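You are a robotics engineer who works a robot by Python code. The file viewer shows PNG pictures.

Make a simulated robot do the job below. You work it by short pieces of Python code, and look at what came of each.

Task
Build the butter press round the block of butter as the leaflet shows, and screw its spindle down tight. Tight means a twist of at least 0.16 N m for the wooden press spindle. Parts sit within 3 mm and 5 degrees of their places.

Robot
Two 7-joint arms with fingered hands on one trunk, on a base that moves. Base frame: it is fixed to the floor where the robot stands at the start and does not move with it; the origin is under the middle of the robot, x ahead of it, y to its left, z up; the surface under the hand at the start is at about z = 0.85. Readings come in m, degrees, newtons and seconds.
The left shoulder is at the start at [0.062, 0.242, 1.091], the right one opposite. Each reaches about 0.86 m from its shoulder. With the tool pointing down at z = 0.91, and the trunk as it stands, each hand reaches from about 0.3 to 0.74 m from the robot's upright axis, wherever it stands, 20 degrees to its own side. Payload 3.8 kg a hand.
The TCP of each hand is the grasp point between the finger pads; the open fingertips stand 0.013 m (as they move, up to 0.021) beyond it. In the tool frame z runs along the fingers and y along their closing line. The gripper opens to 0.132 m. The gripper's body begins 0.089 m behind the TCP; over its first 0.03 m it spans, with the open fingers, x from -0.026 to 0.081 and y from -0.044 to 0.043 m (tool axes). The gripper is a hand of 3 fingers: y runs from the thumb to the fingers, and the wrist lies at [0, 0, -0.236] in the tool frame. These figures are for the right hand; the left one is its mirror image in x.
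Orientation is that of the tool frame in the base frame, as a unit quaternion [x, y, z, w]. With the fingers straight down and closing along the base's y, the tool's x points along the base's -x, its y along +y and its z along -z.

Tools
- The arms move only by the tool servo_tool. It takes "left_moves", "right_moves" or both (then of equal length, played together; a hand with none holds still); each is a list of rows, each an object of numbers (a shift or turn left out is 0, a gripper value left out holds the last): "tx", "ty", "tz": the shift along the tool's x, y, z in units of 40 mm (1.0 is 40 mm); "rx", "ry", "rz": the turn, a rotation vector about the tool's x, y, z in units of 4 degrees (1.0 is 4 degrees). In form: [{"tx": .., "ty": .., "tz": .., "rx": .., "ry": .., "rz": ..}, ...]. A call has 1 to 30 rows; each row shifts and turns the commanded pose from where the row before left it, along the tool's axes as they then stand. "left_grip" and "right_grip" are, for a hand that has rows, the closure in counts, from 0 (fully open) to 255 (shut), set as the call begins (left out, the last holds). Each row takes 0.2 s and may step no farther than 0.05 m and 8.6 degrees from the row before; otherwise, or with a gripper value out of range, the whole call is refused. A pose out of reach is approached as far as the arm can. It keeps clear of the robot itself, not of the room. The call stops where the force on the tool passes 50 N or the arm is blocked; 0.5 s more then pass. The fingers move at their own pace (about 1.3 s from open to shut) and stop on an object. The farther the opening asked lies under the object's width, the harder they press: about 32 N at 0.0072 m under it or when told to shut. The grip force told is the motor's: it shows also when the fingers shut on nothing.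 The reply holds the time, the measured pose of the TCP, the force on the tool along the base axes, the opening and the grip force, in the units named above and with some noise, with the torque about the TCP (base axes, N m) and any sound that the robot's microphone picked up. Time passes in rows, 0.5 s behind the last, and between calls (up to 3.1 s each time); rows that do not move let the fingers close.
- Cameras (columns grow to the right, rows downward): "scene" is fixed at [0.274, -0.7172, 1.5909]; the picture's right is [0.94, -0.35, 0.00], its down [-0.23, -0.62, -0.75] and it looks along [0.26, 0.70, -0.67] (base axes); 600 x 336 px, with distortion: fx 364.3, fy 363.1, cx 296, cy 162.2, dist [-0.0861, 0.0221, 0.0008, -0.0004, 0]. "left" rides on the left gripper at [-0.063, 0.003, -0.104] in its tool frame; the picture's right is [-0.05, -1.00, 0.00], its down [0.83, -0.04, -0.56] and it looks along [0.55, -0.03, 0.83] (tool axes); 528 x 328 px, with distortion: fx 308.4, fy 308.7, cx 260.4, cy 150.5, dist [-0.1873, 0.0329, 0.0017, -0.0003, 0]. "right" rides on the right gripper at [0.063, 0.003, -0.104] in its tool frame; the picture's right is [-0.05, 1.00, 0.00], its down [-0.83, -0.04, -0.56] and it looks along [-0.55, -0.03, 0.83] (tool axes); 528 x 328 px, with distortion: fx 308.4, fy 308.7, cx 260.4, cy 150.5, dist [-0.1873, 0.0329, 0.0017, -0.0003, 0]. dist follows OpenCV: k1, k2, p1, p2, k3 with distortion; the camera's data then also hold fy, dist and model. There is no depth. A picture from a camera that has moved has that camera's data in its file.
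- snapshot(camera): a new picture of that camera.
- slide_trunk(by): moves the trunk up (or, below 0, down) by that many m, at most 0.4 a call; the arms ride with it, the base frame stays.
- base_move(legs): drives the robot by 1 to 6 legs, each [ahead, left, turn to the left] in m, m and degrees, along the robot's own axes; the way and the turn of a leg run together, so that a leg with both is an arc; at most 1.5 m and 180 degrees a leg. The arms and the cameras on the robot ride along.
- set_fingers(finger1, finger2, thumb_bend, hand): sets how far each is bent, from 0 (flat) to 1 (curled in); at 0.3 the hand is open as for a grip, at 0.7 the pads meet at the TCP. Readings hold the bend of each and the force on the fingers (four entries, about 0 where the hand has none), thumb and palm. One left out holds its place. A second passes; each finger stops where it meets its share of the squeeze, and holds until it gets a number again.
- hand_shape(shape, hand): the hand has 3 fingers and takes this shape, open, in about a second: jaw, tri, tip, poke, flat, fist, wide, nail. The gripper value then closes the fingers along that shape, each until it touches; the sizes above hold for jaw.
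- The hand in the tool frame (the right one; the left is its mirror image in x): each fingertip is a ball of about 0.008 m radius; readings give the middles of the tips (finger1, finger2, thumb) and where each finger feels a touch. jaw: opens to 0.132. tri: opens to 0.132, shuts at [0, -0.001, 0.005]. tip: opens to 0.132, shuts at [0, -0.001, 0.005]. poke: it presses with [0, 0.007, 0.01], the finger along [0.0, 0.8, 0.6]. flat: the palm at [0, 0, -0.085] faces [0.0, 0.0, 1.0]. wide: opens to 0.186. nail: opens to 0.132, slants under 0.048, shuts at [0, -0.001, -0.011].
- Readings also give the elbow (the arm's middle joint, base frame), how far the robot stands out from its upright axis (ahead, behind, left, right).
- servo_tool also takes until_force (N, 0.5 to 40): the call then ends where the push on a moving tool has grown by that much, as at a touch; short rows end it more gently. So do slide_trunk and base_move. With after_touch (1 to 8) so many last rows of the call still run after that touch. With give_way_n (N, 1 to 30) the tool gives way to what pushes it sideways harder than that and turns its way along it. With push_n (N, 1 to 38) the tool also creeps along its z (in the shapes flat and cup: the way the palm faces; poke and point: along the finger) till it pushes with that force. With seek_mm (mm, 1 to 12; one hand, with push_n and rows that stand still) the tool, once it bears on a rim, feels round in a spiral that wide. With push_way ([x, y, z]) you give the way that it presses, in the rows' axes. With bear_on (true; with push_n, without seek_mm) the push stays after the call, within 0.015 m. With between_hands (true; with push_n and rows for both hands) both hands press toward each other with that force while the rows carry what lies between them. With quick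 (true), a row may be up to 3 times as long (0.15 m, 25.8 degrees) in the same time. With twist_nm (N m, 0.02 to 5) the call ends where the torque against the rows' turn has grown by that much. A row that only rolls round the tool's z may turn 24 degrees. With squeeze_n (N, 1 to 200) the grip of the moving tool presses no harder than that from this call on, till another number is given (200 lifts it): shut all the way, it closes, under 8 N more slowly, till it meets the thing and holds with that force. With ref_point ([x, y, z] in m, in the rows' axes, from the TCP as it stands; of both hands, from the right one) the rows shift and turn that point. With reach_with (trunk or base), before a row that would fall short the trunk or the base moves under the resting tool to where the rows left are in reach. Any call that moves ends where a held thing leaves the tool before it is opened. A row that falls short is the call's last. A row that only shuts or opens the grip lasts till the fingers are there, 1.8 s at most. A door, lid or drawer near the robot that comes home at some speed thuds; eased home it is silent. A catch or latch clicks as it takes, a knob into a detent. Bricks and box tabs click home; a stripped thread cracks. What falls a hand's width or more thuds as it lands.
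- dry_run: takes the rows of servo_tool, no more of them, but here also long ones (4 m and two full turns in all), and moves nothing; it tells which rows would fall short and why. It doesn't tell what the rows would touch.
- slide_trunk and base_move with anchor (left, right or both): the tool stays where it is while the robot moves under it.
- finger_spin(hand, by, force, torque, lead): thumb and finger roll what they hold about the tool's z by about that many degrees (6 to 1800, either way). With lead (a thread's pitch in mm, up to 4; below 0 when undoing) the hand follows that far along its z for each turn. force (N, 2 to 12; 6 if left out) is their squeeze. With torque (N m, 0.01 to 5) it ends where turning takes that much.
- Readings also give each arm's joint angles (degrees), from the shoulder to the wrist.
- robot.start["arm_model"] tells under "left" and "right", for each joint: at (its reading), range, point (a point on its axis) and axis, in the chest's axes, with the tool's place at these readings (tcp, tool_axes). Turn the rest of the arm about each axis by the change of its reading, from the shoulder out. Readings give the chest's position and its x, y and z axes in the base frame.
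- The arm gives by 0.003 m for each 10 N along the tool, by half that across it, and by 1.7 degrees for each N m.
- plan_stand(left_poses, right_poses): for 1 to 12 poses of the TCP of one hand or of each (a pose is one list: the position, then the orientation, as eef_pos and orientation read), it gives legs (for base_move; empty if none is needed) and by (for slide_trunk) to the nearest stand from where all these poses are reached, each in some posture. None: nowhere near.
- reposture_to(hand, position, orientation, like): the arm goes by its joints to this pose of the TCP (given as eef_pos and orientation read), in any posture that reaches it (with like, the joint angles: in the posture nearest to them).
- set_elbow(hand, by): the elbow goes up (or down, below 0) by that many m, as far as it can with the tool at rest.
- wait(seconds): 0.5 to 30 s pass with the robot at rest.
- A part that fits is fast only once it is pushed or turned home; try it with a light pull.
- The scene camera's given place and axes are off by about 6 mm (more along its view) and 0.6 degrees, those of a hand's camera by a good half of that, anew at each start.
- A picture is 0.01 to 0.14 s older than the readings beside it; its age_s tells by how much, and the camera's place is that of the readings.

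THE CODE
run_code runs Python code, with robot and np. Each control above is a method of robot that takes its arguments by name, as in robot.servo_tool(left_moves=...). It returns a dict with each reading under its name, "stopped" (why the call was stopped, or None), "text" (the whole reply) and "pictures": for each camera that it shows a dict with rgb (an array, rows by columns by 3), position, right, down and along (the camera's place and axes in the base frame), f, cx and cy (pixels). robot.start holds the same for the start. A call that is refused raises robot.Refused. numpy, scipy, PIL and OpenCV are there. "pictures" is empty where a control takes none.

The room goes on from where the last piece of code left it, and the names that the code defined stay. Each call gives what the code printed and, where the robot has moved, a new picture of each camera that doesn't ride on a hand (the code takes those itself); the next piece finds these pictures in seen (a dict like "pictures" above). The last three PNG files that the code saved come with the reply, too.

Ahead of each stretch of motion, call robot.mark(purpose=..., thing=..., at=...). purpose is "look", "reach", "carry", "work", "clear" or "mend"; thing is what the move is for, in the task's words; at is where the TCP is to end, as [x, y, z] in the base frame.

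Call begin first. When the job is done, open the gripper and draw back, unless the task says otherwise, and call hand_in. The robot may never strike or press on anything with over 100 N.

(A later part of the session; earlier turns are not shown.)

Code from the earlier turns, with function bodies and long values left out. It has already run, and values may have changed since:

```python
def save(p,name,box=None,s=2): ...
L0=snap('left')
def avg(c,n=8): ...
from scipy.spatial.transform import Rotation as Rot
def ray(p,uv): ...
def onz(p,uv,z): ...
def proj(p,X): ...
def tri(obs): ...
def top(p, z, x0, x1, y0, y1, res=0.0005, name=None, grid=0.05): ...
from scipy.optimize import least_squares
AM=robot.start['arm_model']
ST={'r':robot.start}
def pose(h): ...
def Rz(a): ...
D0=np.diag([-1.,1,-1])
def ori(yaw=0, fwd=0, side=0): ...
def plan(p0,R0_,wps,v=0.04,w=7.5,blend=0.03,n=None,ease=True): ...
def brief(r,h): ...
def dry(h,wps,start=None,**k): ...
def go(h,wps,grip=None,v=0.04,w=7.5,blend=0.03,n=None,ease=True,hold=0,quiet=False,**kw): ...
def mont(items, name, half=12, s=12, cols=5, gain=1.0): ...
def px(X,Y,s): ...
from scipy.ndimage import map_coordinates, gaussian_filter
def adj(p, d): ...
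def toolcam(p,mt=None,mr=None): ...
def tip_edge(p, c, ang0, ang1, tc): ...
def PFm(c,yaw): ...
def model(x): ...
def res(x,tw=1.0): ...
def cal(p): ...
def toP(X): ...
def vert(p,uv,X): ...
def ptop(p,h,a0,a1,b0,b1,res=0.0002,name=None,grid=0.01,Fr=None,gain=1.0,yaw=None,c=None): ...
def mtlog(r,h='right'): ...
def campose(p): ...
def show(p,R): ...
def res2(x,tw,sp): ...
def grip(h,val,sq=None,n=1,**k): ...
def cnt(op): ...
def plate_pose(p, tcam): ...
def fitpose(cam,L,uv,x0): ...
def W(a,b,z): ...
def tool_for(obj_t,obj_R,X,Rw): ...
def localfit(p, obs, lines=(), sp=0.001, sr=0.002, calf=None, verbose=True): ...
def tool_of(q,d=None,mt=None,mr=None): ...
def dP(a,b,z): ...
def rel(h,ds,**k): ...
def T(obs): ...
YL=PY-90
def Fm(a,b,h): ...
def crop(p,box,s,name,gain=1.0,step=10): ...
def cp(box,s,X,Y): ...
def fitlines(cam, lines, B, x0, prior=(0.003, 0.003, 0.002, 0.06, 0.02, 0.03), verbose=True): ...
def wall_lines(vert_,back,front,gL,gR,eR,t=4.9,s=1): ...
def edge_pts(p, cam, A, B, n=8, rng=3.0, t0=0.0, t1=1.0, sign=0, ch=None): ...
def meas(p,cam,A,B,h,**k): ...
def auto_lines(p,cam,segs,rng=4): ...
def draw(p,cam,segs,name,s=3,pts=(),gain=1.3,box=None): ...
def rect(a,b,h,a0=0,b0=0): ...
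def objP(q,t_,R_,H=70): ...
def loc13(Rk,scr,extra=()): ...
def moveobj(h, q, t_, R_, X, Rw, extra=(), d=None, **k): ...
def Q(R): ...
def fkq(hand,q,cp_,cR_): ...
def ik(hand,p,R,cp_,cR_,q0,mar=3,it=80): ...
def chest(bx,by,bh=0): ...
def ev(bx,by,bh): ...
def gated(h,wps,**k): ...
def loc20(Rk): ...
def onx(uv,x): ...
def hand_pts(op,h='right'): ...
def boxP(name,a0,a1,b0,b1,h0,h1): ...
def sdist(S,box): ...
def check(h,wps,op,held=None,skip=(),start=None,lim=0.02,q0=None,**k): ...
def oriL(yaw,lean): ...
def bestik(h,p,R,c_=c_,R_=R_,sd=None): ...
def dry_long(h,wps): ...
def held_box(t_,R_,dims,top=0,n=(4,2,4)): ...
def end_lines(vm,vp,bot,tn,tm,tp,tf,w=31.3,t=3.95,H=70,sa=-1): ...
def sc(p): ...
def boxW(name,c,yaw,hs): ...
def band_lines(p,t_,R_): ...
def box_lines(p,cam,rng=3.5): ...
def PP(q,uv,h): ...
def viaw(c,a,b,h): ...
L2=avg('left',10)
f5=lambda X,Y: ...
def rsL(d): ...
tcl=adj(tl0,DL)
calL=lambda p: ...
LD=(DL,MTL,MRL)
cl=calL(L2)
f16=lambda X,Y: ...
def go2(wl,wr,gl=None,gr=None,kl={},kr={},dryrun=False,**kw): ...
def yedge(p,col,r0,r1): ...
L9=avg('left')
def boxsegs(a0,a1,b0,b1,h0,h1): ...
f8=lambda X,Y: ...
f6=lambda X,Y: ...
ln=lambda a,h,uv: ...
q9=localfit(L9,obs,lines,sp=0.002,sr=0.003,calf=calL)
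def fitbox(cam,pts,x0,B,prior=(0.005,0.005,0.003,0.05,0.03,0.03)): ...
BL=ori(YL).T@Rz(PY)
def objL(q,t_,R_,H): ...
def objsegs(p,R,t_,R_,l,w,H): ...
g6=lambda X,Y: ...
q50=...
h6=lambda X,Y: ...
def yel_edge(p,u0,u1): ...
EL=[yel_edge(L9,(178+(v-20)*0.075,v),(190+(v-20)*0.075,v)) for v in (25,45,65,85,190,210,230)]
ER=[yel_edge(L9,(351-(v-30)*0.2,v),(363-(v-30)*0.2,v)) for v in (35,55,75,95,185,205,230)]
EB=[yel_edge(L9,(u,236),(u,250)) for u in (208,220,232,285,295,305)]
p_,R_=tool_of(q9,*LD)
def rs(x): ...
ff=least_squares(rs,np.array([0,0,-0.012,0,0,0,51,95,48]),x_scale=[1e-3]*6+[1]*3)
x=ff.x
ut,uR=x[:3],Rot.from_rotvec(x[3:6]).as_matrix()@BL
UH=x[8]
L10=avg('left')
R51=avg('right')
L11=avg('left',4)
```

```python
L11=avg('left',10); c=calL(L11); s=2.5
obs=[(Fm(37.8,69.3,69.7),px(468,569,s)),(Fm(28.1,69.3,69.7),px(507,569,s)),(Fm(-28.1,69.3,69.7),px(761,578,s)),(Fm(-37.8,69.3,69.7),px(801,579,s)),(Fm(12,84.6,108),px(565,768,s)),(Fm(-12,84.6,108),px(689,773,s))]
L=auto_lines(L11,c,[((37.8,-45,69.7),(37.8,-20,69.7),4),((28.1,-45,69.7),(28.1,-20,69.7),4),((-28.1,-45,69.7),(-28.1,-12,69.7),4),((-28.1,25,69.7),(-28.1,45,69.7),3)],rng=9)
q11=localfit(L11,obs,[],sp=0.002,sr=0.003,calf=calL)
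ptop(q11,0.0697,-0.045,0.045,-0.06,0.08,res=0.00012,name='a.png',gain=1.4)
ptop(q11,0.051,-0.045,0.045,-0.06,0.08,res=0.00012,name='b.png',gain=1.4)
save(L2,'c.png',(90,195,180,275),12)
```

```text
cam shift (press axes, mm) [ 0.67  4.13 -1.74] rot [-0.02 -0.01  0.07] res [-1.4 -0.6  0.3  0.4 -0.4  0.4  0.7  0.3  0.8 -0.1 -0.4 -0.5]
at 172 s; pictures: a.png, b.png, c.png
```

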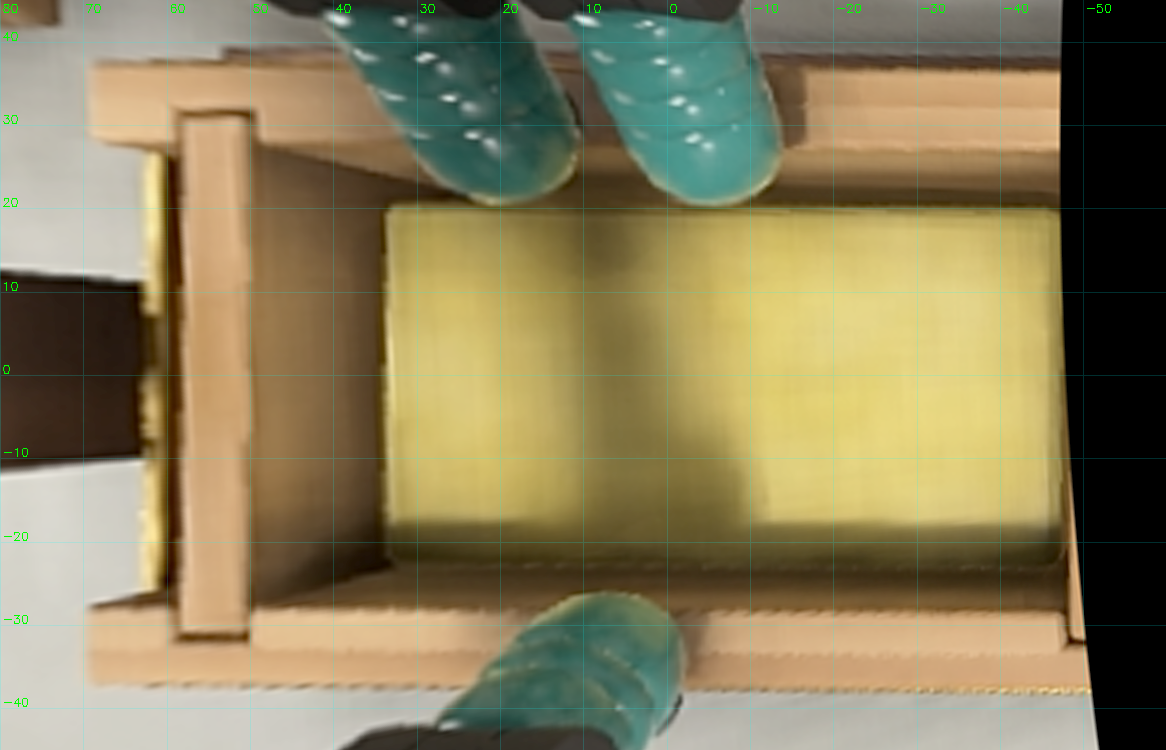

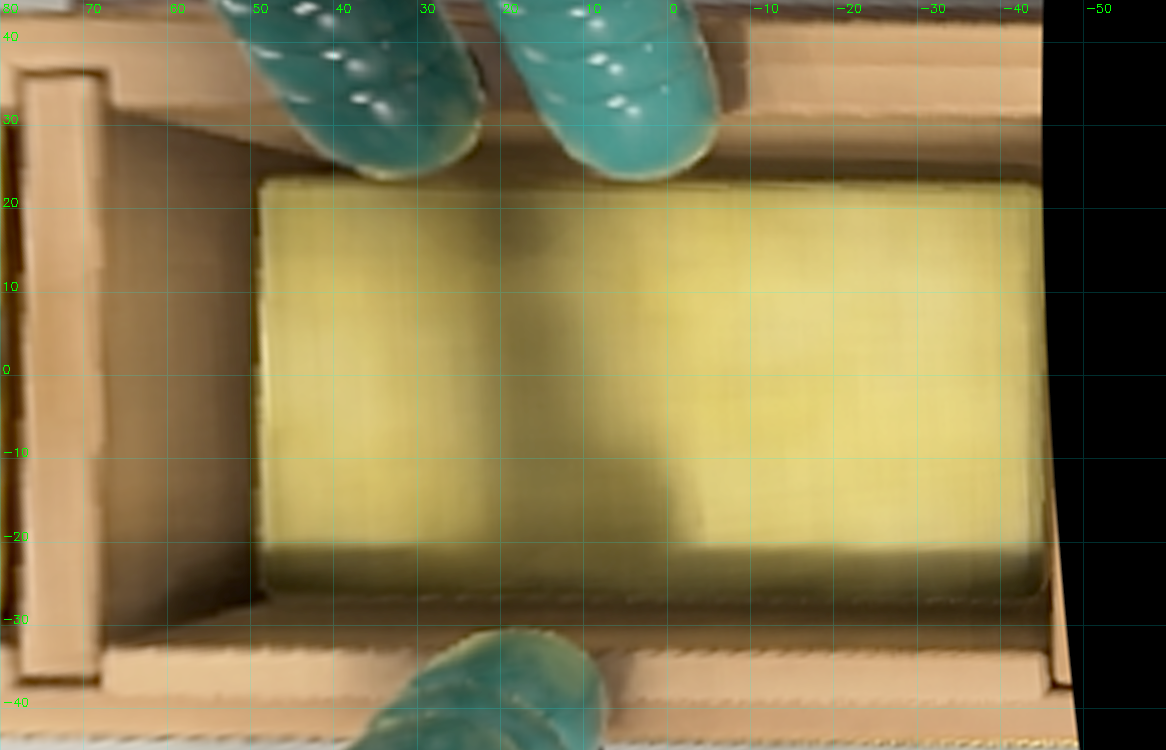

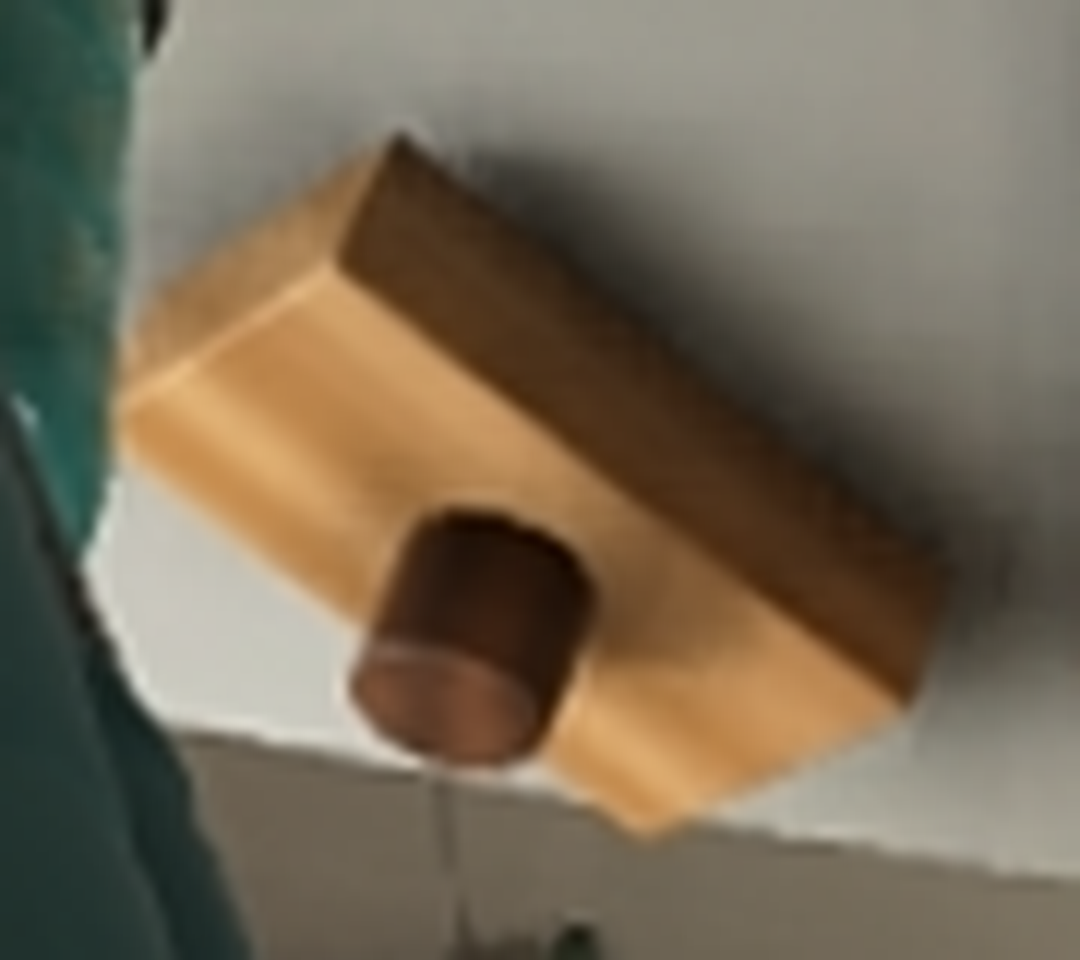

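```python
k12=lambda X,Y:np.array((90+(X+.5)/12-.5,195+(Y+.5)/12-.5))
B1=onz(cl,k12(402,130),0.85); B2=onz(cl,k12(952,585),0.85); print(B1,B2,np.linalg.norm(B1-B2))
T1=vert(cl,k12(335,262),B1); T2=vert(cl,k12(912,708),B2); print(T1,T2)
z=(T1[2]+T2[2])/2; P=np.array([onz(cl,k12(*u),z) for u in [(335,262),(912,708),(650,838),(105,420)]]); print(P,[np.linalg.norm(P[i]-P[(i+1)%4]) for i in range(4)])
FC=P.mean(0); d=P[0]-P[1]+P[3]-P[2]; FY=np.degrees(np.arctan2(d[1],d[0])); print(FC,FY)
bt=vert(cl,k12(447,705),FC); print('boss top',bt,'dia',np.linalg.norm(onz(cl,k12(350,685),bt[2])-onz(cl,k12(545,725),bt[2])))
c0=calL(L0); print(onz(c0,px(70,47,2.5),bt[2]),onz(c0,px(138,112,2.5),z), tri([(c0,px(70,47,2.5)),(cl,k12(447,705))]))
top(cl,0.85,0.24,0.62,0.38,0.80,res=0.0005,name='a.png',grid=0.02)
Sn=avg('scene',10); save(Sn,'b.png',(130,0,270,130),8)
print(onz(cl,px(455,633,2.5),0.862),onz(cl,px(463,488,2.5),0.862),onz(cl,px(797,540,2.5),0.862))
```

```text
[0.35696958 0.68738951 0.85      ] [0.2991177  0.60581545 0.85      ] 0.10000583029364037
[0.35705221 0.68777144 0.87306267] [0.2991126 0.6065824 0.8710306]
[[0.3558147  0.6880392  0.87204663]
 [0.30053827 0.60659189 0.87204663]
 [0.25516487 0.63637385 0.87204663]
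 [0.31267922 0.715518   0.87204663]] [np.float64(0.09843346900248831), np.float64(0.05427440697757489), np.float64(0.09783504960840711), np.float64(0.0511444470211084)]
[0.30604927 0.66163074 0.87204663] 54.9178623004095
boss top [0.30615696 0.6624689  0.89409227] dia 0.025060001315642556
[0.30545326 0.65797933 0.89409227] [0.25670152 0.63392533 0.87204663] (array([0.30444957, 0.66168596, 0.89170317]), [array([-0.8,  0.5]), array([ 0.9, -0.5])])
[0.29913907 0.58198419 0.862     ] [0.42491303 0.60399326 0.862     ] [0.45370138 0.41735065 0.862     ]
at 172 s; pictures: a.png, b.png
```

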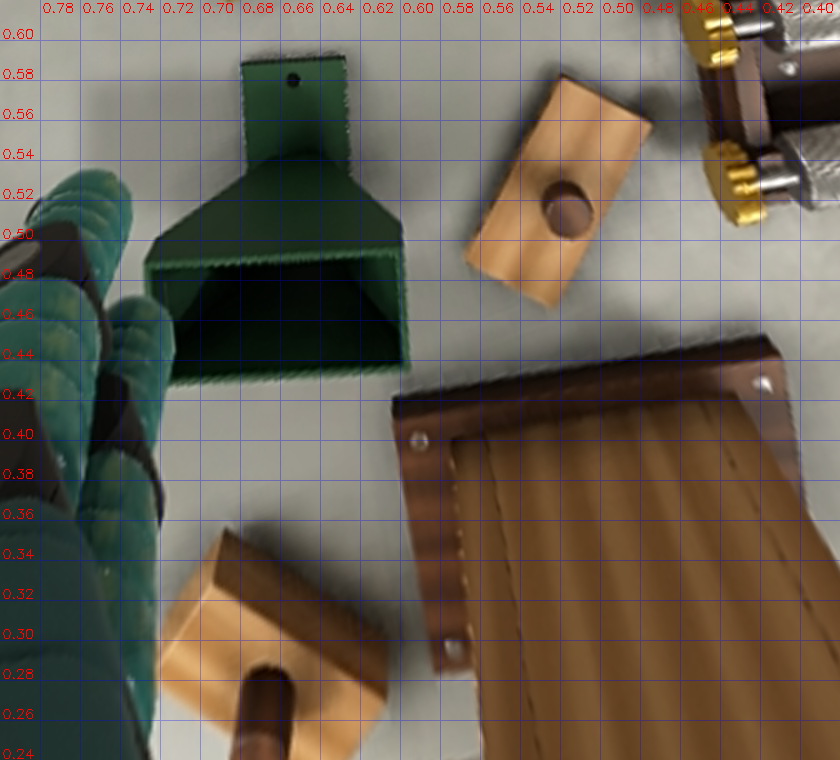

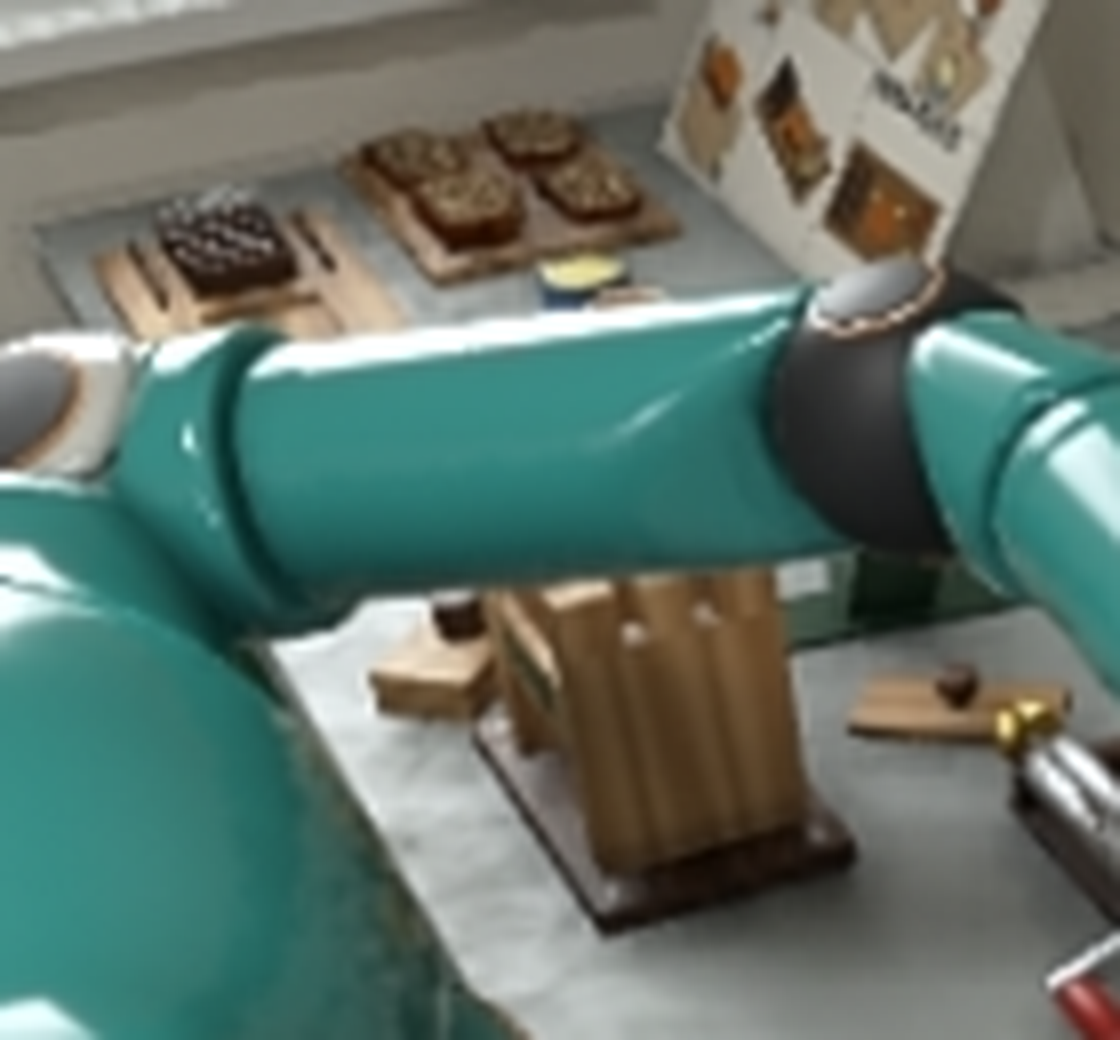

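```python
FC=np.array([0.3057,0.6615,0.872]); FY=55.0
boxW('flaker',(0.372,0.505,0.935),9.5,(0.06,0.085,0.09))
pl,Rl=pose('left')
wl=[(pl+[0,0,0.05],Rl),(Fm(10,10,190),ori(-76)),(np.array([0.50,0.26,1.08]),ori(-15)),(np.array([0.36,0.60,1.08]),ori(42)),(FC+[-0.003,0.008,0.14],ori(FY)),(FC+[0,0,0.055],ori(FY))]
check('left',wl+[(FC+[0,0,0.015],ori(FY))],0.05,lim=0.03)
d=dry('left',wl,v=0.044)
```

```text
ik err 11.6 q [ 79. 146. -92. 121. -67.  58. -48.] | wallN-th 17@0.00, wallF-f2 18@0.00, wallF-f1 18@0.00, flaker-th 20@0.82, table-th 25@0.99, table-f2 25@0.99, table-f1 25@0.99
26 left hand would fall short: row 23, 24, 25, 26 (row 23: joint 2 at its end (1 is at the shoulder); short by 0.01 m and 1.0 degrees; another posture of the arm reaches the last pose; with reach_with the robot looks for a place from which the rows are in reach)
left fingertips at the last pose, as now bent (base frame): [[0.289, 0.688, 0.92], [0.275, 0.669, 0.92], [0.332, 0.643, 0.921]]
at 172 s; pictures: scene
```

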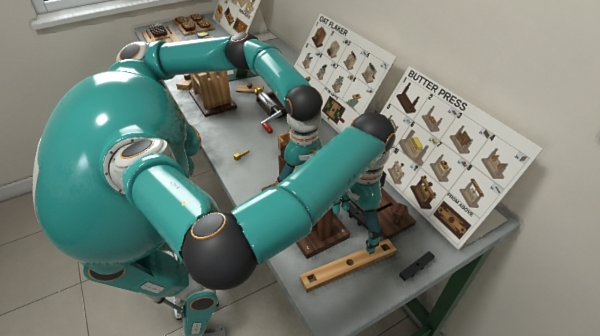

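```python
st=ST['r']; cc=np.array(st['chest position']); cR=np.array(st['chest axes']).T
def family(h,p,R,n=60,seed=None):
    out=[]; rg=np.array(AM[h]['range']); rs_=np.random.RandomState(0)
    for k in range(n):
        s=rs_.uniform(rg[:,0],rg[:,1]) if seed is None else np.array(seed)+rs_.normal(0,30,7)
        q,e,el=ik(h,p,R,cc,cR,s,mar=1,it=50)
        if e<1e-3: out.append((np.minimum(q-rg[:,0],rg[:,1]-q).min(),q,el))
    out.sort(key=lambda t:-t[0]); return out
for z in (0.015,0.055,0.14):
    o=family('left',FC+[0,0,z],ori(FY),n=40,seed=[79,140,-92,121,-67,58,-48]); print(z,len(o))
    for m,q,el in o[:1]+o[len(o)//2:len(o)//2+1]+o[-1:]: print('  ',round(m,1),q.round(),el.round(2))
o=family('left',FC+[0,0,0.015],ori(FY),n=80)
for m,q,el in o[::3]: print('  ',round(m,1),q.round(),el.round(2))
```

```text
0.015 39
   1.5 [ 75. 145. -90. 121. -65.  55. -49.] [0.07 0.57 1.28]
   1.0 [ 92. 146. -97. 121. -73.  65. -45.] [0.04 0.59 1.24]
   1.0 [ 91. 146. -97. 121. -73.  65. -45.] [0.04 0.59 1.24]
0.055 0
0.14 0
   17.2 [104.  35. 102. 121. -89. -98.  12.] [0.49 0.43 1.08]
   12.7 [ 157.   54.  116.  119. -124.  -42.   28.] [0.38 0.46 1.33]
   8.5 [  96.   33.   99.  121.  -85. -107.   12.] [0.48 0.43 1.04]
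   5.8 [  93.   33.   98.  121.  -83. -109.   13.] [0.47 0.43 1.03]
   4.7 [ -25.   61.   64.  119.   83. -110.  143.] [0.03 0.62 1.02]
   2.8 [  90.   32.   97.  121.   98.  112. -167.] [0.47 0.44 1.01]
   2.0 [-22.  60.  64. 119. -98. 113. -37.] [0.03 0.62 1.01]
   1.5 [ 71. 146. -88. 121. 117. -53. 130.] [0.08 0.57 1.29]
   1.3 [ 66. 146. -86. 121. -60.  50. -52.] [0.09 0.57 1.3 ]
   1.2 [ 63. 146. -85. 121. 122. -49. 127.] [0.09 0.56 1.31]
   1.2 [ 63. 146. -84. 121. 122. -49. 126.] [0.09 0.56 1.31]
   1.1 [ 62. 146. -84. 121. 123. -48. 126.] [0.09 0.56 1.31]
   1.1 [-65.  73.  74. 118.  98. -78. 143.] [0.01 0.62 1.18]
   1.0 [  89.   32.   96.  121.  -81. -114.   13.] [0.47 0.44 1.01]
   1.0 [ 59. 146. -83. 121. 125. -47. 125.] [0.1  0.56 1.32]
   1.0 [ 59. 146. -83. 121. -55.  47. -55.] [0.1  0.56 1.32]
   1.0 [ 59. 146. -83. 121. 125. -47. 125.] [0.1  0.56 1.32]
   1.0 [ 91. 146. -97. 121. -73.  65. -45.] [0.04 0.59 1.24]
at 172 s; pictures: none, as the robot has not moved
```

```python
def lean(R,az,deg): return Rot.from_rotvec(np.radians(deg)*np.array([-np.sin(np.radians(az)),np.cos(np.radians(az)),0])).as_matrix()@R  # wrist toward azimuth az
for az in (-35,0,25,55):
  for z,dg in ((0.015,4),(0.055,8),(0.14,14)):
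    o=family('left',FC+[0,0,z],lean(ori(FY),az,dg),n=10,seed=[79,140,-92,121,-67,58,-48]); 
    print(az,z,dg,len(o),(round(o[0][0],1),o[0][1].round()) if o else None)
wl=[(pl+[0,0,0.05],Rl),(Fm(10,10,190),ori(-76)),(np.array([0.50,0.26,1.08]),ori(-15)),(np.array([0.38,0.62,1.085]),lean(ori(42),30,8)),(FC+[0.012,0.022,0.14],lean(ori(FY),40,11)),(FC+[0,0,0.055],lean(ori(FY),55,7)),(FC+[0,0,0.015],lean(ori(FY),55,4))]
check('left',wl,0.05,lim=0.03)
d=dry('left',wl,v=0.044)
```

```text
-35 0.015 4 10 (np.float64(3.2), array([ 78., 144., -89., 122., -71.,  60., -43.]))
-35 0.055 8 10 (np.float64(2.4), array([ 91., 145., -88., 121., -75.,  78., -39.]))
-35 0.14 14 10 (np.float64(5.7), array([114., 141., -83., 118., -79., 109., -34.]))
0 0.015 4 10 (np.float64(4.1), array([ 80., 143., -91., 119., -68.,  63., -45.]))
0 0.055 8 10 (np.float64(4.1), array([ 96., 143., -91., 117., -72.,  82., -42.]))
0 0.14 14 10 (np.float64(5.5), array([ 87., 141., -72., 110., -64.,  98., -43.]))
25 0.015 4 10 (np.float64(4.2), array([ 81., 143., -92., 118., -67.,  63., -48.]))
25 0.055 8 10 (np.float64(4.2), array([ 95., 143., -91., 114., -69.,  82., -45.]))
25 0.14 14 10 (np.float64(5.9), array([ 88., 141., -75., 105., -60.,  98., -48.]))
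55 0.015 4 10 (np.float64(3.7), array([ 75., 143., -90., 117., -61.,  59., -52.]))
55 0.055 8 10 (np.float64(3.1), array([ 93., 144., -92., 113., -64.,  79., -50.]))
55 0.14 14 10 (np.float64(4.8), array([ 95., 142., -80., 102., -57.,  99., -51.]))
ik err 0.3 q [ 108.  146. -105.  117.  -77.   78.  -44.] | wallN-th 17@0.00, wallF-f2 18@0.00, wallF-f1 18@0.00, table-f1 24@0.99, table-th 25@0.99, table-f2 25@0.99
27 every row is in reach
left fingertips at the last pose, as now bent (base frame): [[0.288, 0.688, 0.879], [0.274, 0.669, 0.881], [0.331, 0.643, 0.881]]
at 172 s; pictures: scene
```

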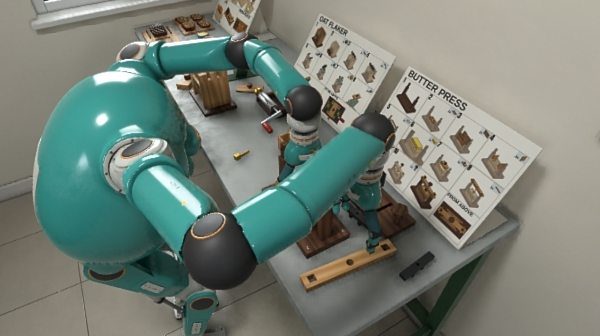

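```python
robot.mark(purpose='reach',thing='follower',at=list(FC+[0,0,0.05]))
wl=wl[:-2]+[(FC+[0,0,0.05],lean(ori(FY),55,7))]
gated('left',wl,v=0.044,grip=cnt(0.05),squeeze_n=20)
L12=avg('left'); save(L12,'a.png',s=2.5); R52=avg('right'); save(R52,'b.png',(325,0,528,170),5)
```

```text
27 every row is in reach
left fingertips at the last pose, as now bent (base frame): [[0.288, 0.688, 0.914], [0.275, 0.669, 0.917], [0.331, 0.643, 0.917]]
left t=177.3 p=[0.3054 0.6613 0.9197] yaw=54.8 fwd=-7.3 side=-0.1 F=[0.2, -1.3, -0.4] M=[-0.03, -0.02, 0.04] open=0.0495 gf=0.0 ff=[0.0, 0.0, 0.0, 0.1, 0.0, 0.0] q=[99.3, 144.1, -95.5, 113.4, -67.6, 80.3, -48.3] elb=[0.0451, 0.5999, 1.2228] stopped=None
    ["left joints allow a turn about the tool's z of: [120.0, -240.0]"]
at 177 s; pictures: scene, a.png, b.png
```

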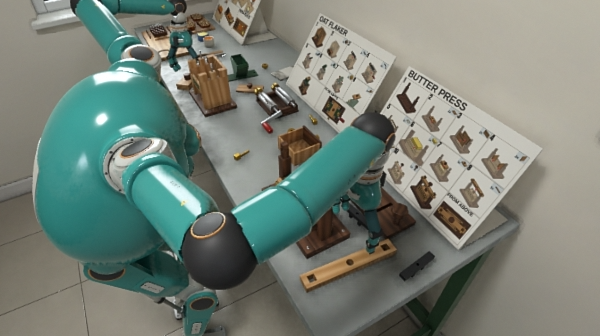

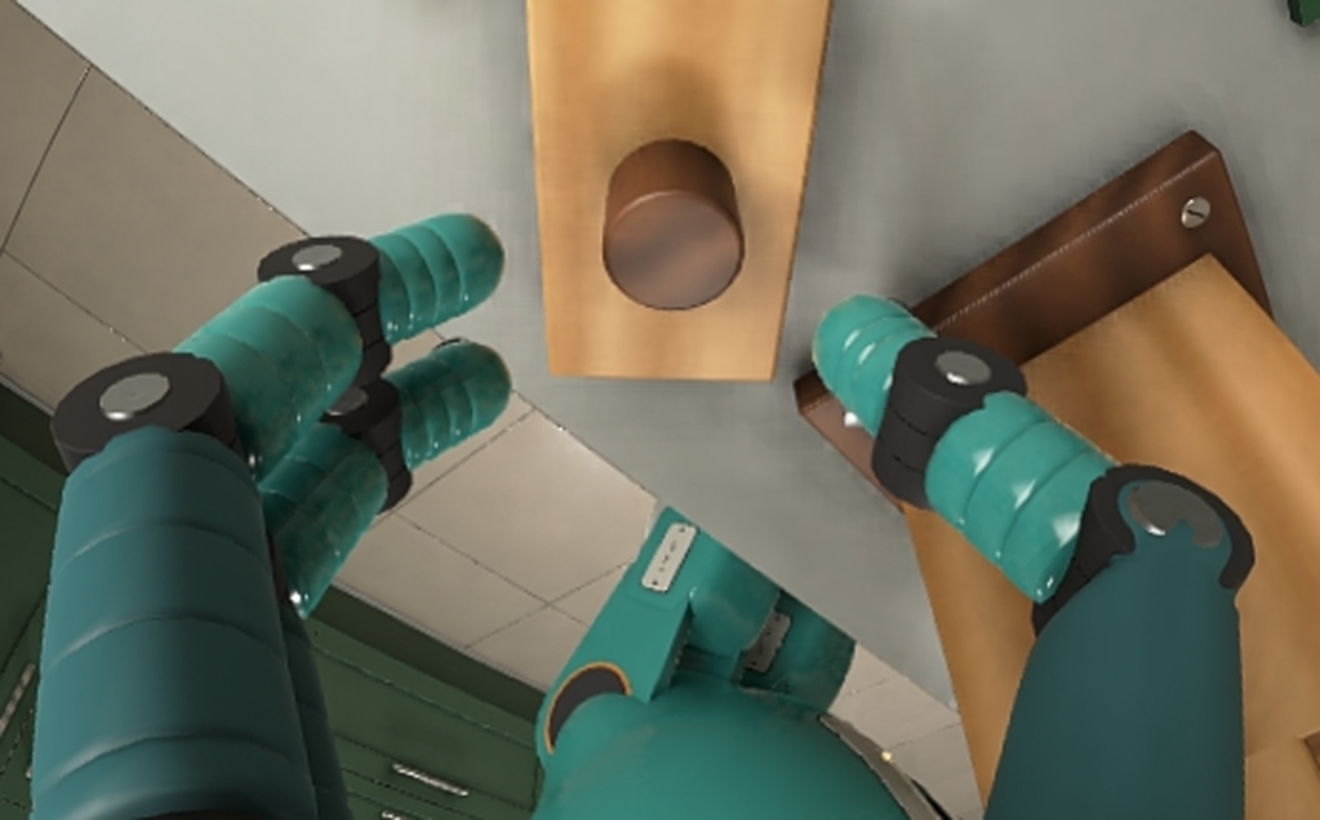

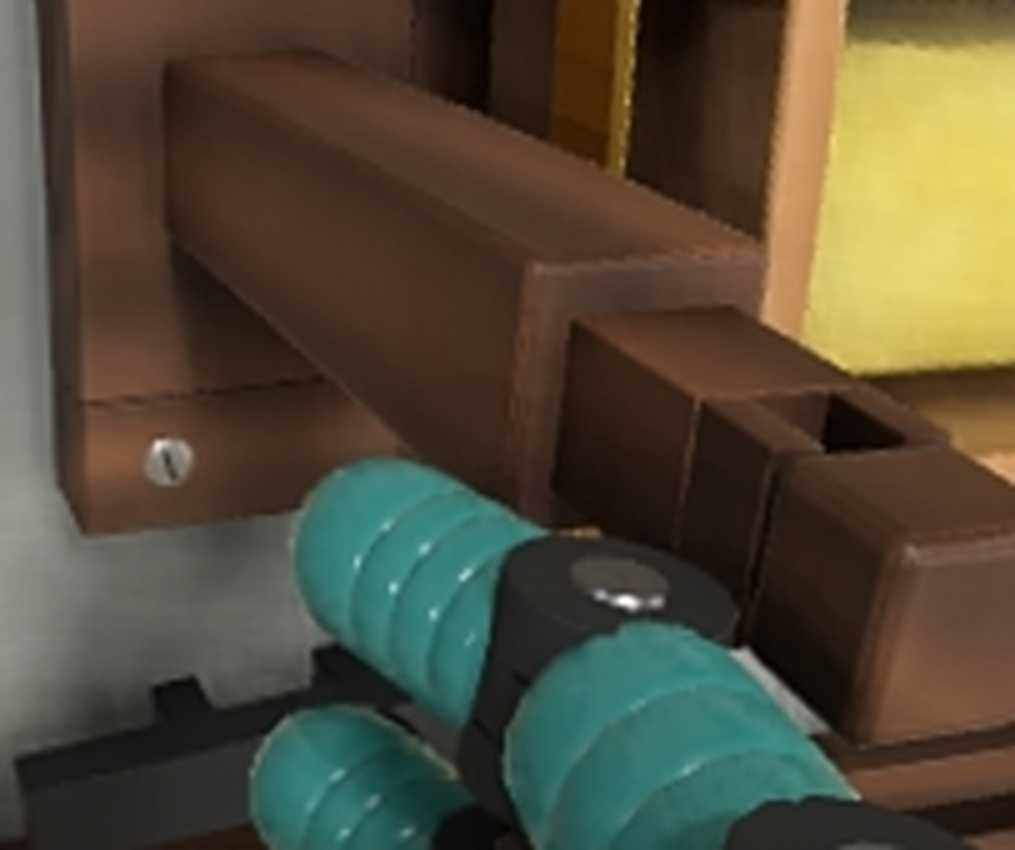

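```python
c12=calL(L12); s=2.5
print(tri([(c12,px(673,250,s)),(cl,k12(447,705))]),tri([(c12,px(551,375,s)),(cl,k12(650,838))]),tri([(c12,px(772,380,s)),(cl,k12(912,708))]))
for z in (0.870,0.872):
    P=np.array([onz(c12,px(*u,s),z) for u in [(551,375),(772,380),(832,2),(526,2)]]); d=P[2]-P[1]+P[3]-P[0]; u=d/np.linalg.norm(d)
    print(z,np.linalg.norm(P[0]-P[1]),np.degrees(np.arctan2(d[1],d[0])),(P[0]+P[1])/2+u*0.0495)
    n=np.array([-u[1],u[0],0]); print('w far',(P[3]-P[2])@n, 'boss base front',(onz(c12,px(672,139,s),z)-(P[0]+P[1])/2)@u)
for z in (0.890,0.892,0.894):
    A=np.array([onz(c12,px(*u,s),z) for u in [(603,250),(744,250),(674,191),(674,310)]]); print(z,A[:2].mean(0),A[2:].mean(0),np.linalg.norm(A[0]-A[1]),np.linalg.norm(A[2]-A[3]))
print(tool_of(c12,*LD)[0])
```

```text
(array([0.31088715, 0.66204116, 0.89706769]), [array([-0. ,  0.5]), array([-0.1, -0.2])]) (array([0.26140627, 0.63625769, 0.87567978]), [array([-0.1,  0.6]), array([-0.1, -0.2])]) (array([0.30566015, 0.60673802, 0.87551472]), [array([-0. ,  0.3]), array([-0. , -0.1])])
0.87 0.055248512370889694 56.11513288333289 [0.3088073  0.65874119 0.87      ]
w far 0.055665320005562825 boss base front 0.06298718763439186
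0.872 0.054484332002116304 56.11513288333291 [0.30971591 0.66023053 0.872     ]
w far 0.054895374482248495 boss base front 0.06211596829818012
0.89 [0.30898506 0.65846366 0.89      ] [0.3086183  0.65769684 0.89      ] 0.026605693888924357 0.02638483640168267
0.892 [0.30959367 0.6595369  0.892     ] [0.3092328  0.65878239 0.892     ] 0.026178620698403484 0.02596130840386077
0.894 [0.31020229 0.66061014 0.894     ] [0.30984731 0.65986794 0.894     ] 0.025751547507882624 0.02553778040603899
[0.30666281 0.66085762 0.92158673]
at 177 s; pictures: none, as the robot has not moved
```

```python
pt,Rt=tool_of(c12,*LD); FY=56.1; RT=lean(ori(FY),FY,2.5)
pT=np.array([0.3097,0.6602,0.8878])-0.0015*RT[:,1]
pl,Rl=pose('left'); wl=[(pl+pT-pt,RT@Rt.T@Rl)]
robot.mark(purpose='reach',thing='follower',at=list(pT))
gated('left',wl,v=0.01)
grip('left',255,sq=20,n=2)
L13=avg('left'); save(L13,'a.png',s=2.5)
```

```text
5 every row is in reach
left fingertips at the last pose, as now bent (base frame): [[0.29, 0.688, 0.882], [0.277, 0.669, 0.883], [0.339, 0.641, 0.883]]
left t=178.6 p=[0.31   0.6612 0.8871] yaw=56.3 fwd=-2.4 side=0.2 F=[-0.4, 0.0, 0.2] M=[0.01, -0.02, -0.01] open=0.0495 gf=0.0 ff=[0.0, 0.0, 0.1, 0.1, 0.0, 0.0] q=[97.8, 144.3, -99.9, 118.5, -73.7, 70.1, -42.9] elb=[0.0451, 0.5999, 1.2268] stopped=None
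    ["left joints allow a turn about the tool's z of: [130.0, -240.0]"]
left t=180.0 p=[0.3107 0.66   0.8887] yaw=56.3 fwd=-2.4 side=0.2 F=[0.7, 0.0, 1.4] M=[0.03, 0.02, -0.01] open=0.0307 gf=5.6 ff=[1.9, 0.0, 0.0, 0.0, 1.6, 0.0] q=[97.8, 144.3, -99.7, 118.5, -73.7, 70.2, -43.0] elb=[0.0436, 0.5969, 1.2276] stopped=None
    ["left joints allow a turn about the tool's z of: [130.0, -240.0]"]
   tips [[-0.0116, 0.0251, 0.0054], [0.011, 0.0198, 0.0043], [0.0007, -0.0221, 0.0042]]
at 180 s; pictures: scene, a.png
```

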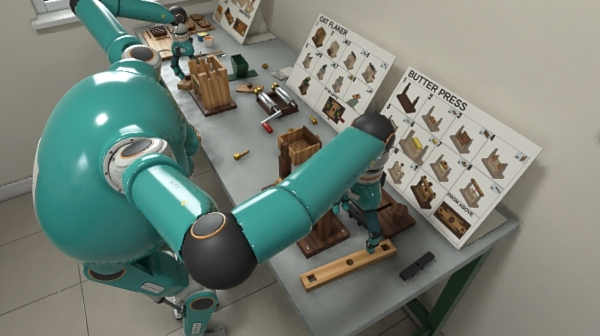

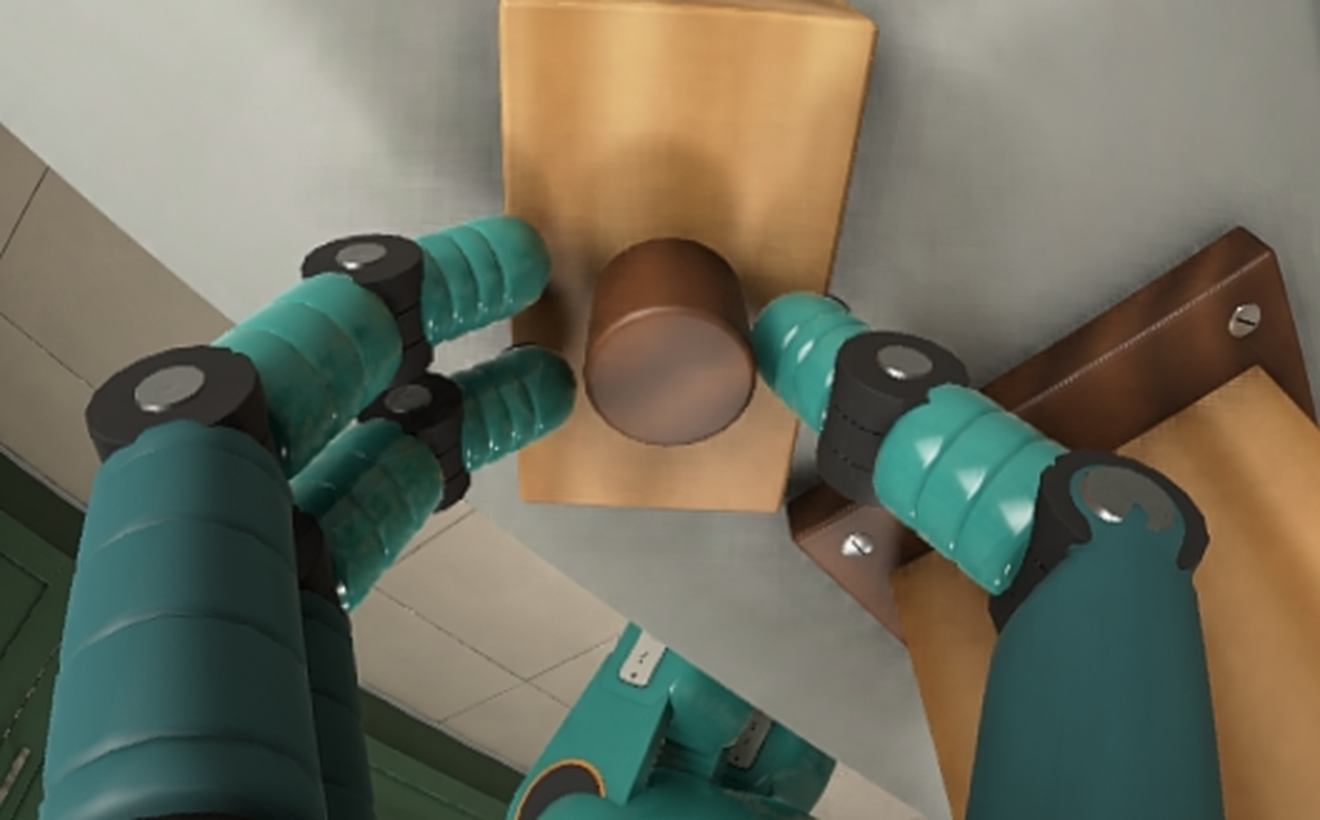

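```python
r=rel('left',[np.array([0,0,0.002])],v=0.002,hold=4,grip=255,squeeze_n=20); print(r['left_fingertips'])
L14=avg('left'); save(L14,'a.png',s=2.5)
```

```text
left t=181.5 p=[0.3112 0.6594 0.8905] yaw=56.3 fwd=-2.4 side=0.2 F=[0.2, -0.6, 1.1] M=[-0.02, 0.02, 0.05] open=0.021 gf=14.1 ff=[4.4, 5.2, 0.1, 0.1, 9.1, 0.1] q=[99.0, 144.8, -99.7, 118.5, -73.9, 71.4, -42.9] elb=[0.0416, 0.5958, 1.2224] stopped=None
    ["left joints allow a turn about the tool's z of: [130.0, -240.0]"]
[[-0.0127, 0.0179, 0.0044], [0.0128, 0.0157, 0.0055], [-0.0007, -0.0165, 0.003]]
at 181 s; pictures: scene, a.png
```

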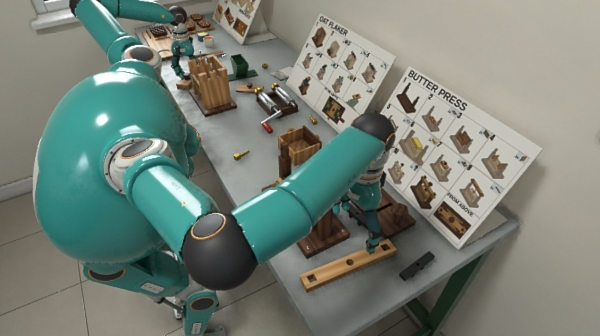

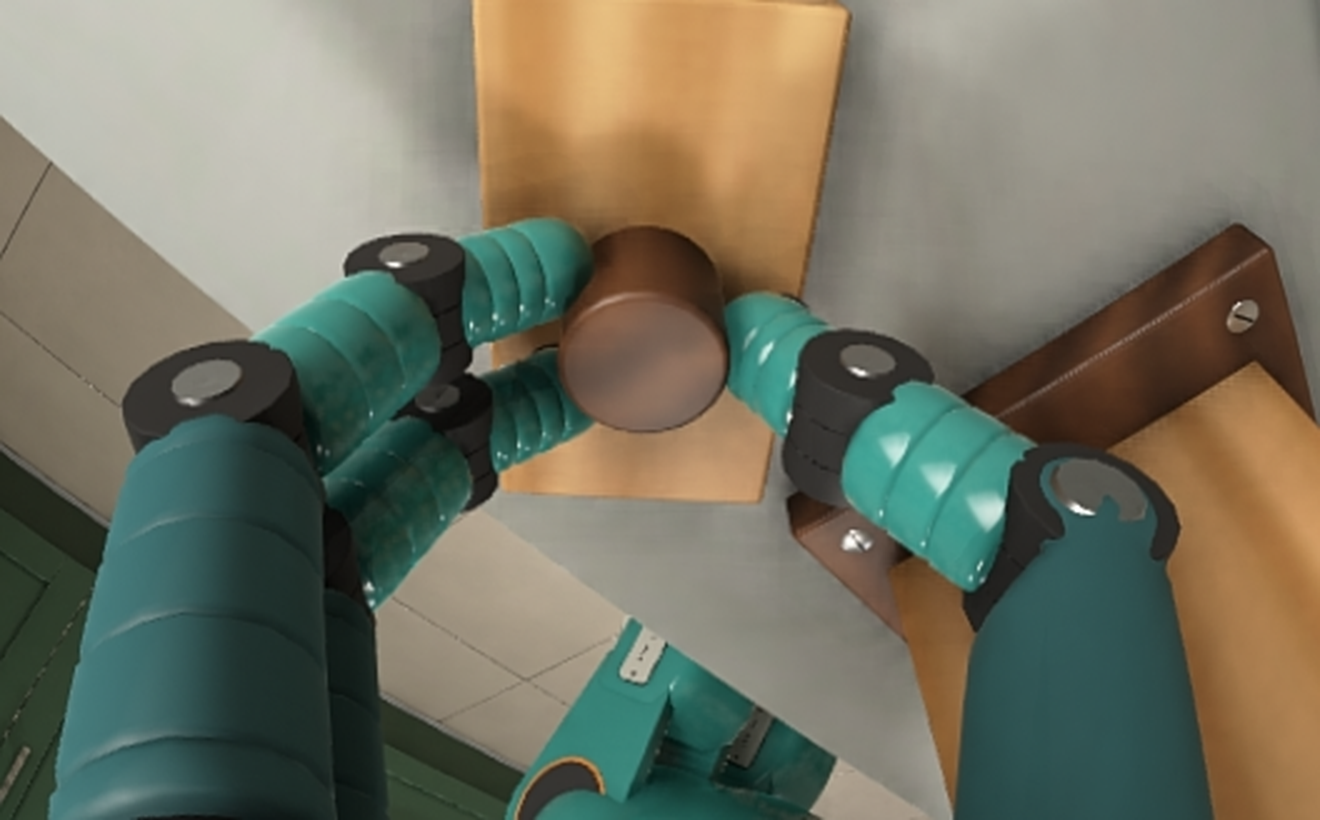

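```python
pl,Rl=pose('left')
hb=held_box(np.array([0,0.003,0.016]),D0.T@np.eye(3),(99,55,25))
RP=lean(ori(YL),YL,2.4)
wl=[(pl+[0,0,0.02],lean(ori(FY),FY,4)),(pl+[0.005,0.02,0.14],lean(ori(FY),40,11)),(np.array([0.38,0.63,1.115]),lean(ori(44),30,10)),(np.array([0.52,0.30,1.09]),ori(-15)),(Fm(85,65,185),ori(-70)),(Fm(35,0,150),RP),(Fm(-3,0,121),RP)]
check('left',wl,0.021,held=hb,lim=0.025)
d=dry('left',wl,v=0.042)
```

```text
ik err 279.7 q [-38. 146.  84. 120. -75.  40. -74.] | wallF-held 8@0.99, wallN-held 8@0.99, endR-held 8@0.99, table-held 9@0.00, endL-held 12@0.99, flaker-held 19@0.17, postL-held 23@0.92, tenonL-held 23@0.91
29 every row is in reach
left fingertips at the last pose, as now bent (base frame): [[0.514, -0.146, 0.988], [0.508, -0.122, 0.988], [0.477, -0.14, 0.99]]
at 181 s; pictures: scene
```

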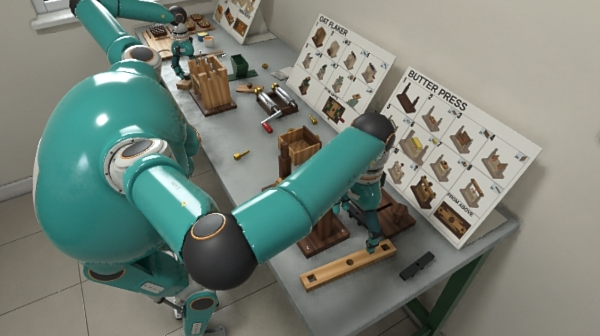

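```python
wl=[(pl+[0,0,0.02],lean(ori(FY),FY,4)),(np.array([0.345,0.70,0.99]),lean(ori(FY-3),30,9)),(np.array([0.50,0.67,1.04]),lean(ori(35),20,4)),(np.array([0.57,0.42,1.05]),ori(-5)),(Fm(85,65,180),ori(-70)),(Fm(35,0,150),RP),(Fm(-3,0,122),RP)]
check('left',wl,0.021,held=hb,lim=0.04)
d=dry('left',wl,v=0.042)
```

```text
ik err 0.3 q [133.  -1. -69.  53. -80. 100. -87.] | wallF-held 9@0.99, wallN-held 9@0.99, table-held 9@0.00, endR-held 9@0.99, endL-held 13@0.99, postL-held 22@0.92, flaker-held 23@0.00, tenonL-held 23@0.91, hopper-held 34@0.16, flaker-body 35@0.00, postR-held 36@0.98, flaker-th 38@0.00, tenonR-held 39@0.97, table-f1 40@0.00, wallN-th 40@0.99
29 every row is in reach
left fingertips at the last pose, as now bent (base frame): [[0.514, -0.146, 0.989], [0.508, -0.122, 0.989], [0.478, -0.14, 0.991]]
at 181 s; pictures: scene
```

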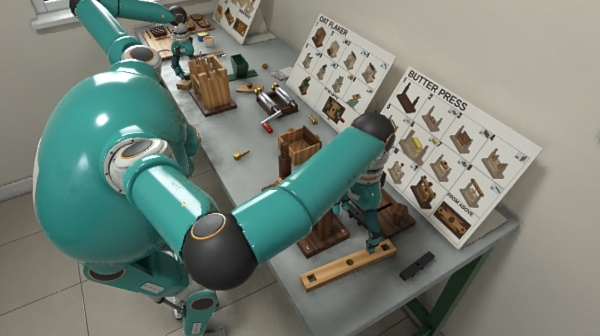

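```python
robot.mark(purpose='carry',thing='follower',at=list(Fm(-3,0,122)))
gated('left',wl,v=0.042)
L15=avg('left',10); save(L15,'a.png',s=2.5); R53=avg('right',10); save(R53,'b.png',(400,0,528,130),6)
```

```text
29 every row is in reach
left fingertips at the last pose, as now bent (base frame): [[0.514, -0.146, 0.989], [0.508, -0.122, 0.989], [0.478, -0.14, 0.991]]
left t=187.7 p=[ 0.4934 -0.1372  0.9935] yaw=-80.3 fwd=-2.2 side=0.4 F=[0.3, 0.9, -1.5] M=[-0.03, 0.01, 0.04] open=0.0205 gf=19.7 ff=[9.0, 7.9, 0.0, 0.0, 15.3, 0.1] q=[134.2, 0.4, -71.0, 55.3, -77.9, 98.0, -85.6] elb=[0.4374, 0.1467, 1.1945] stopped=None
    ["left joints allow a turn about the tool's z of: [80.0, -290.0]"]
at 188 s; pictures: scene, a.png, b.png
```

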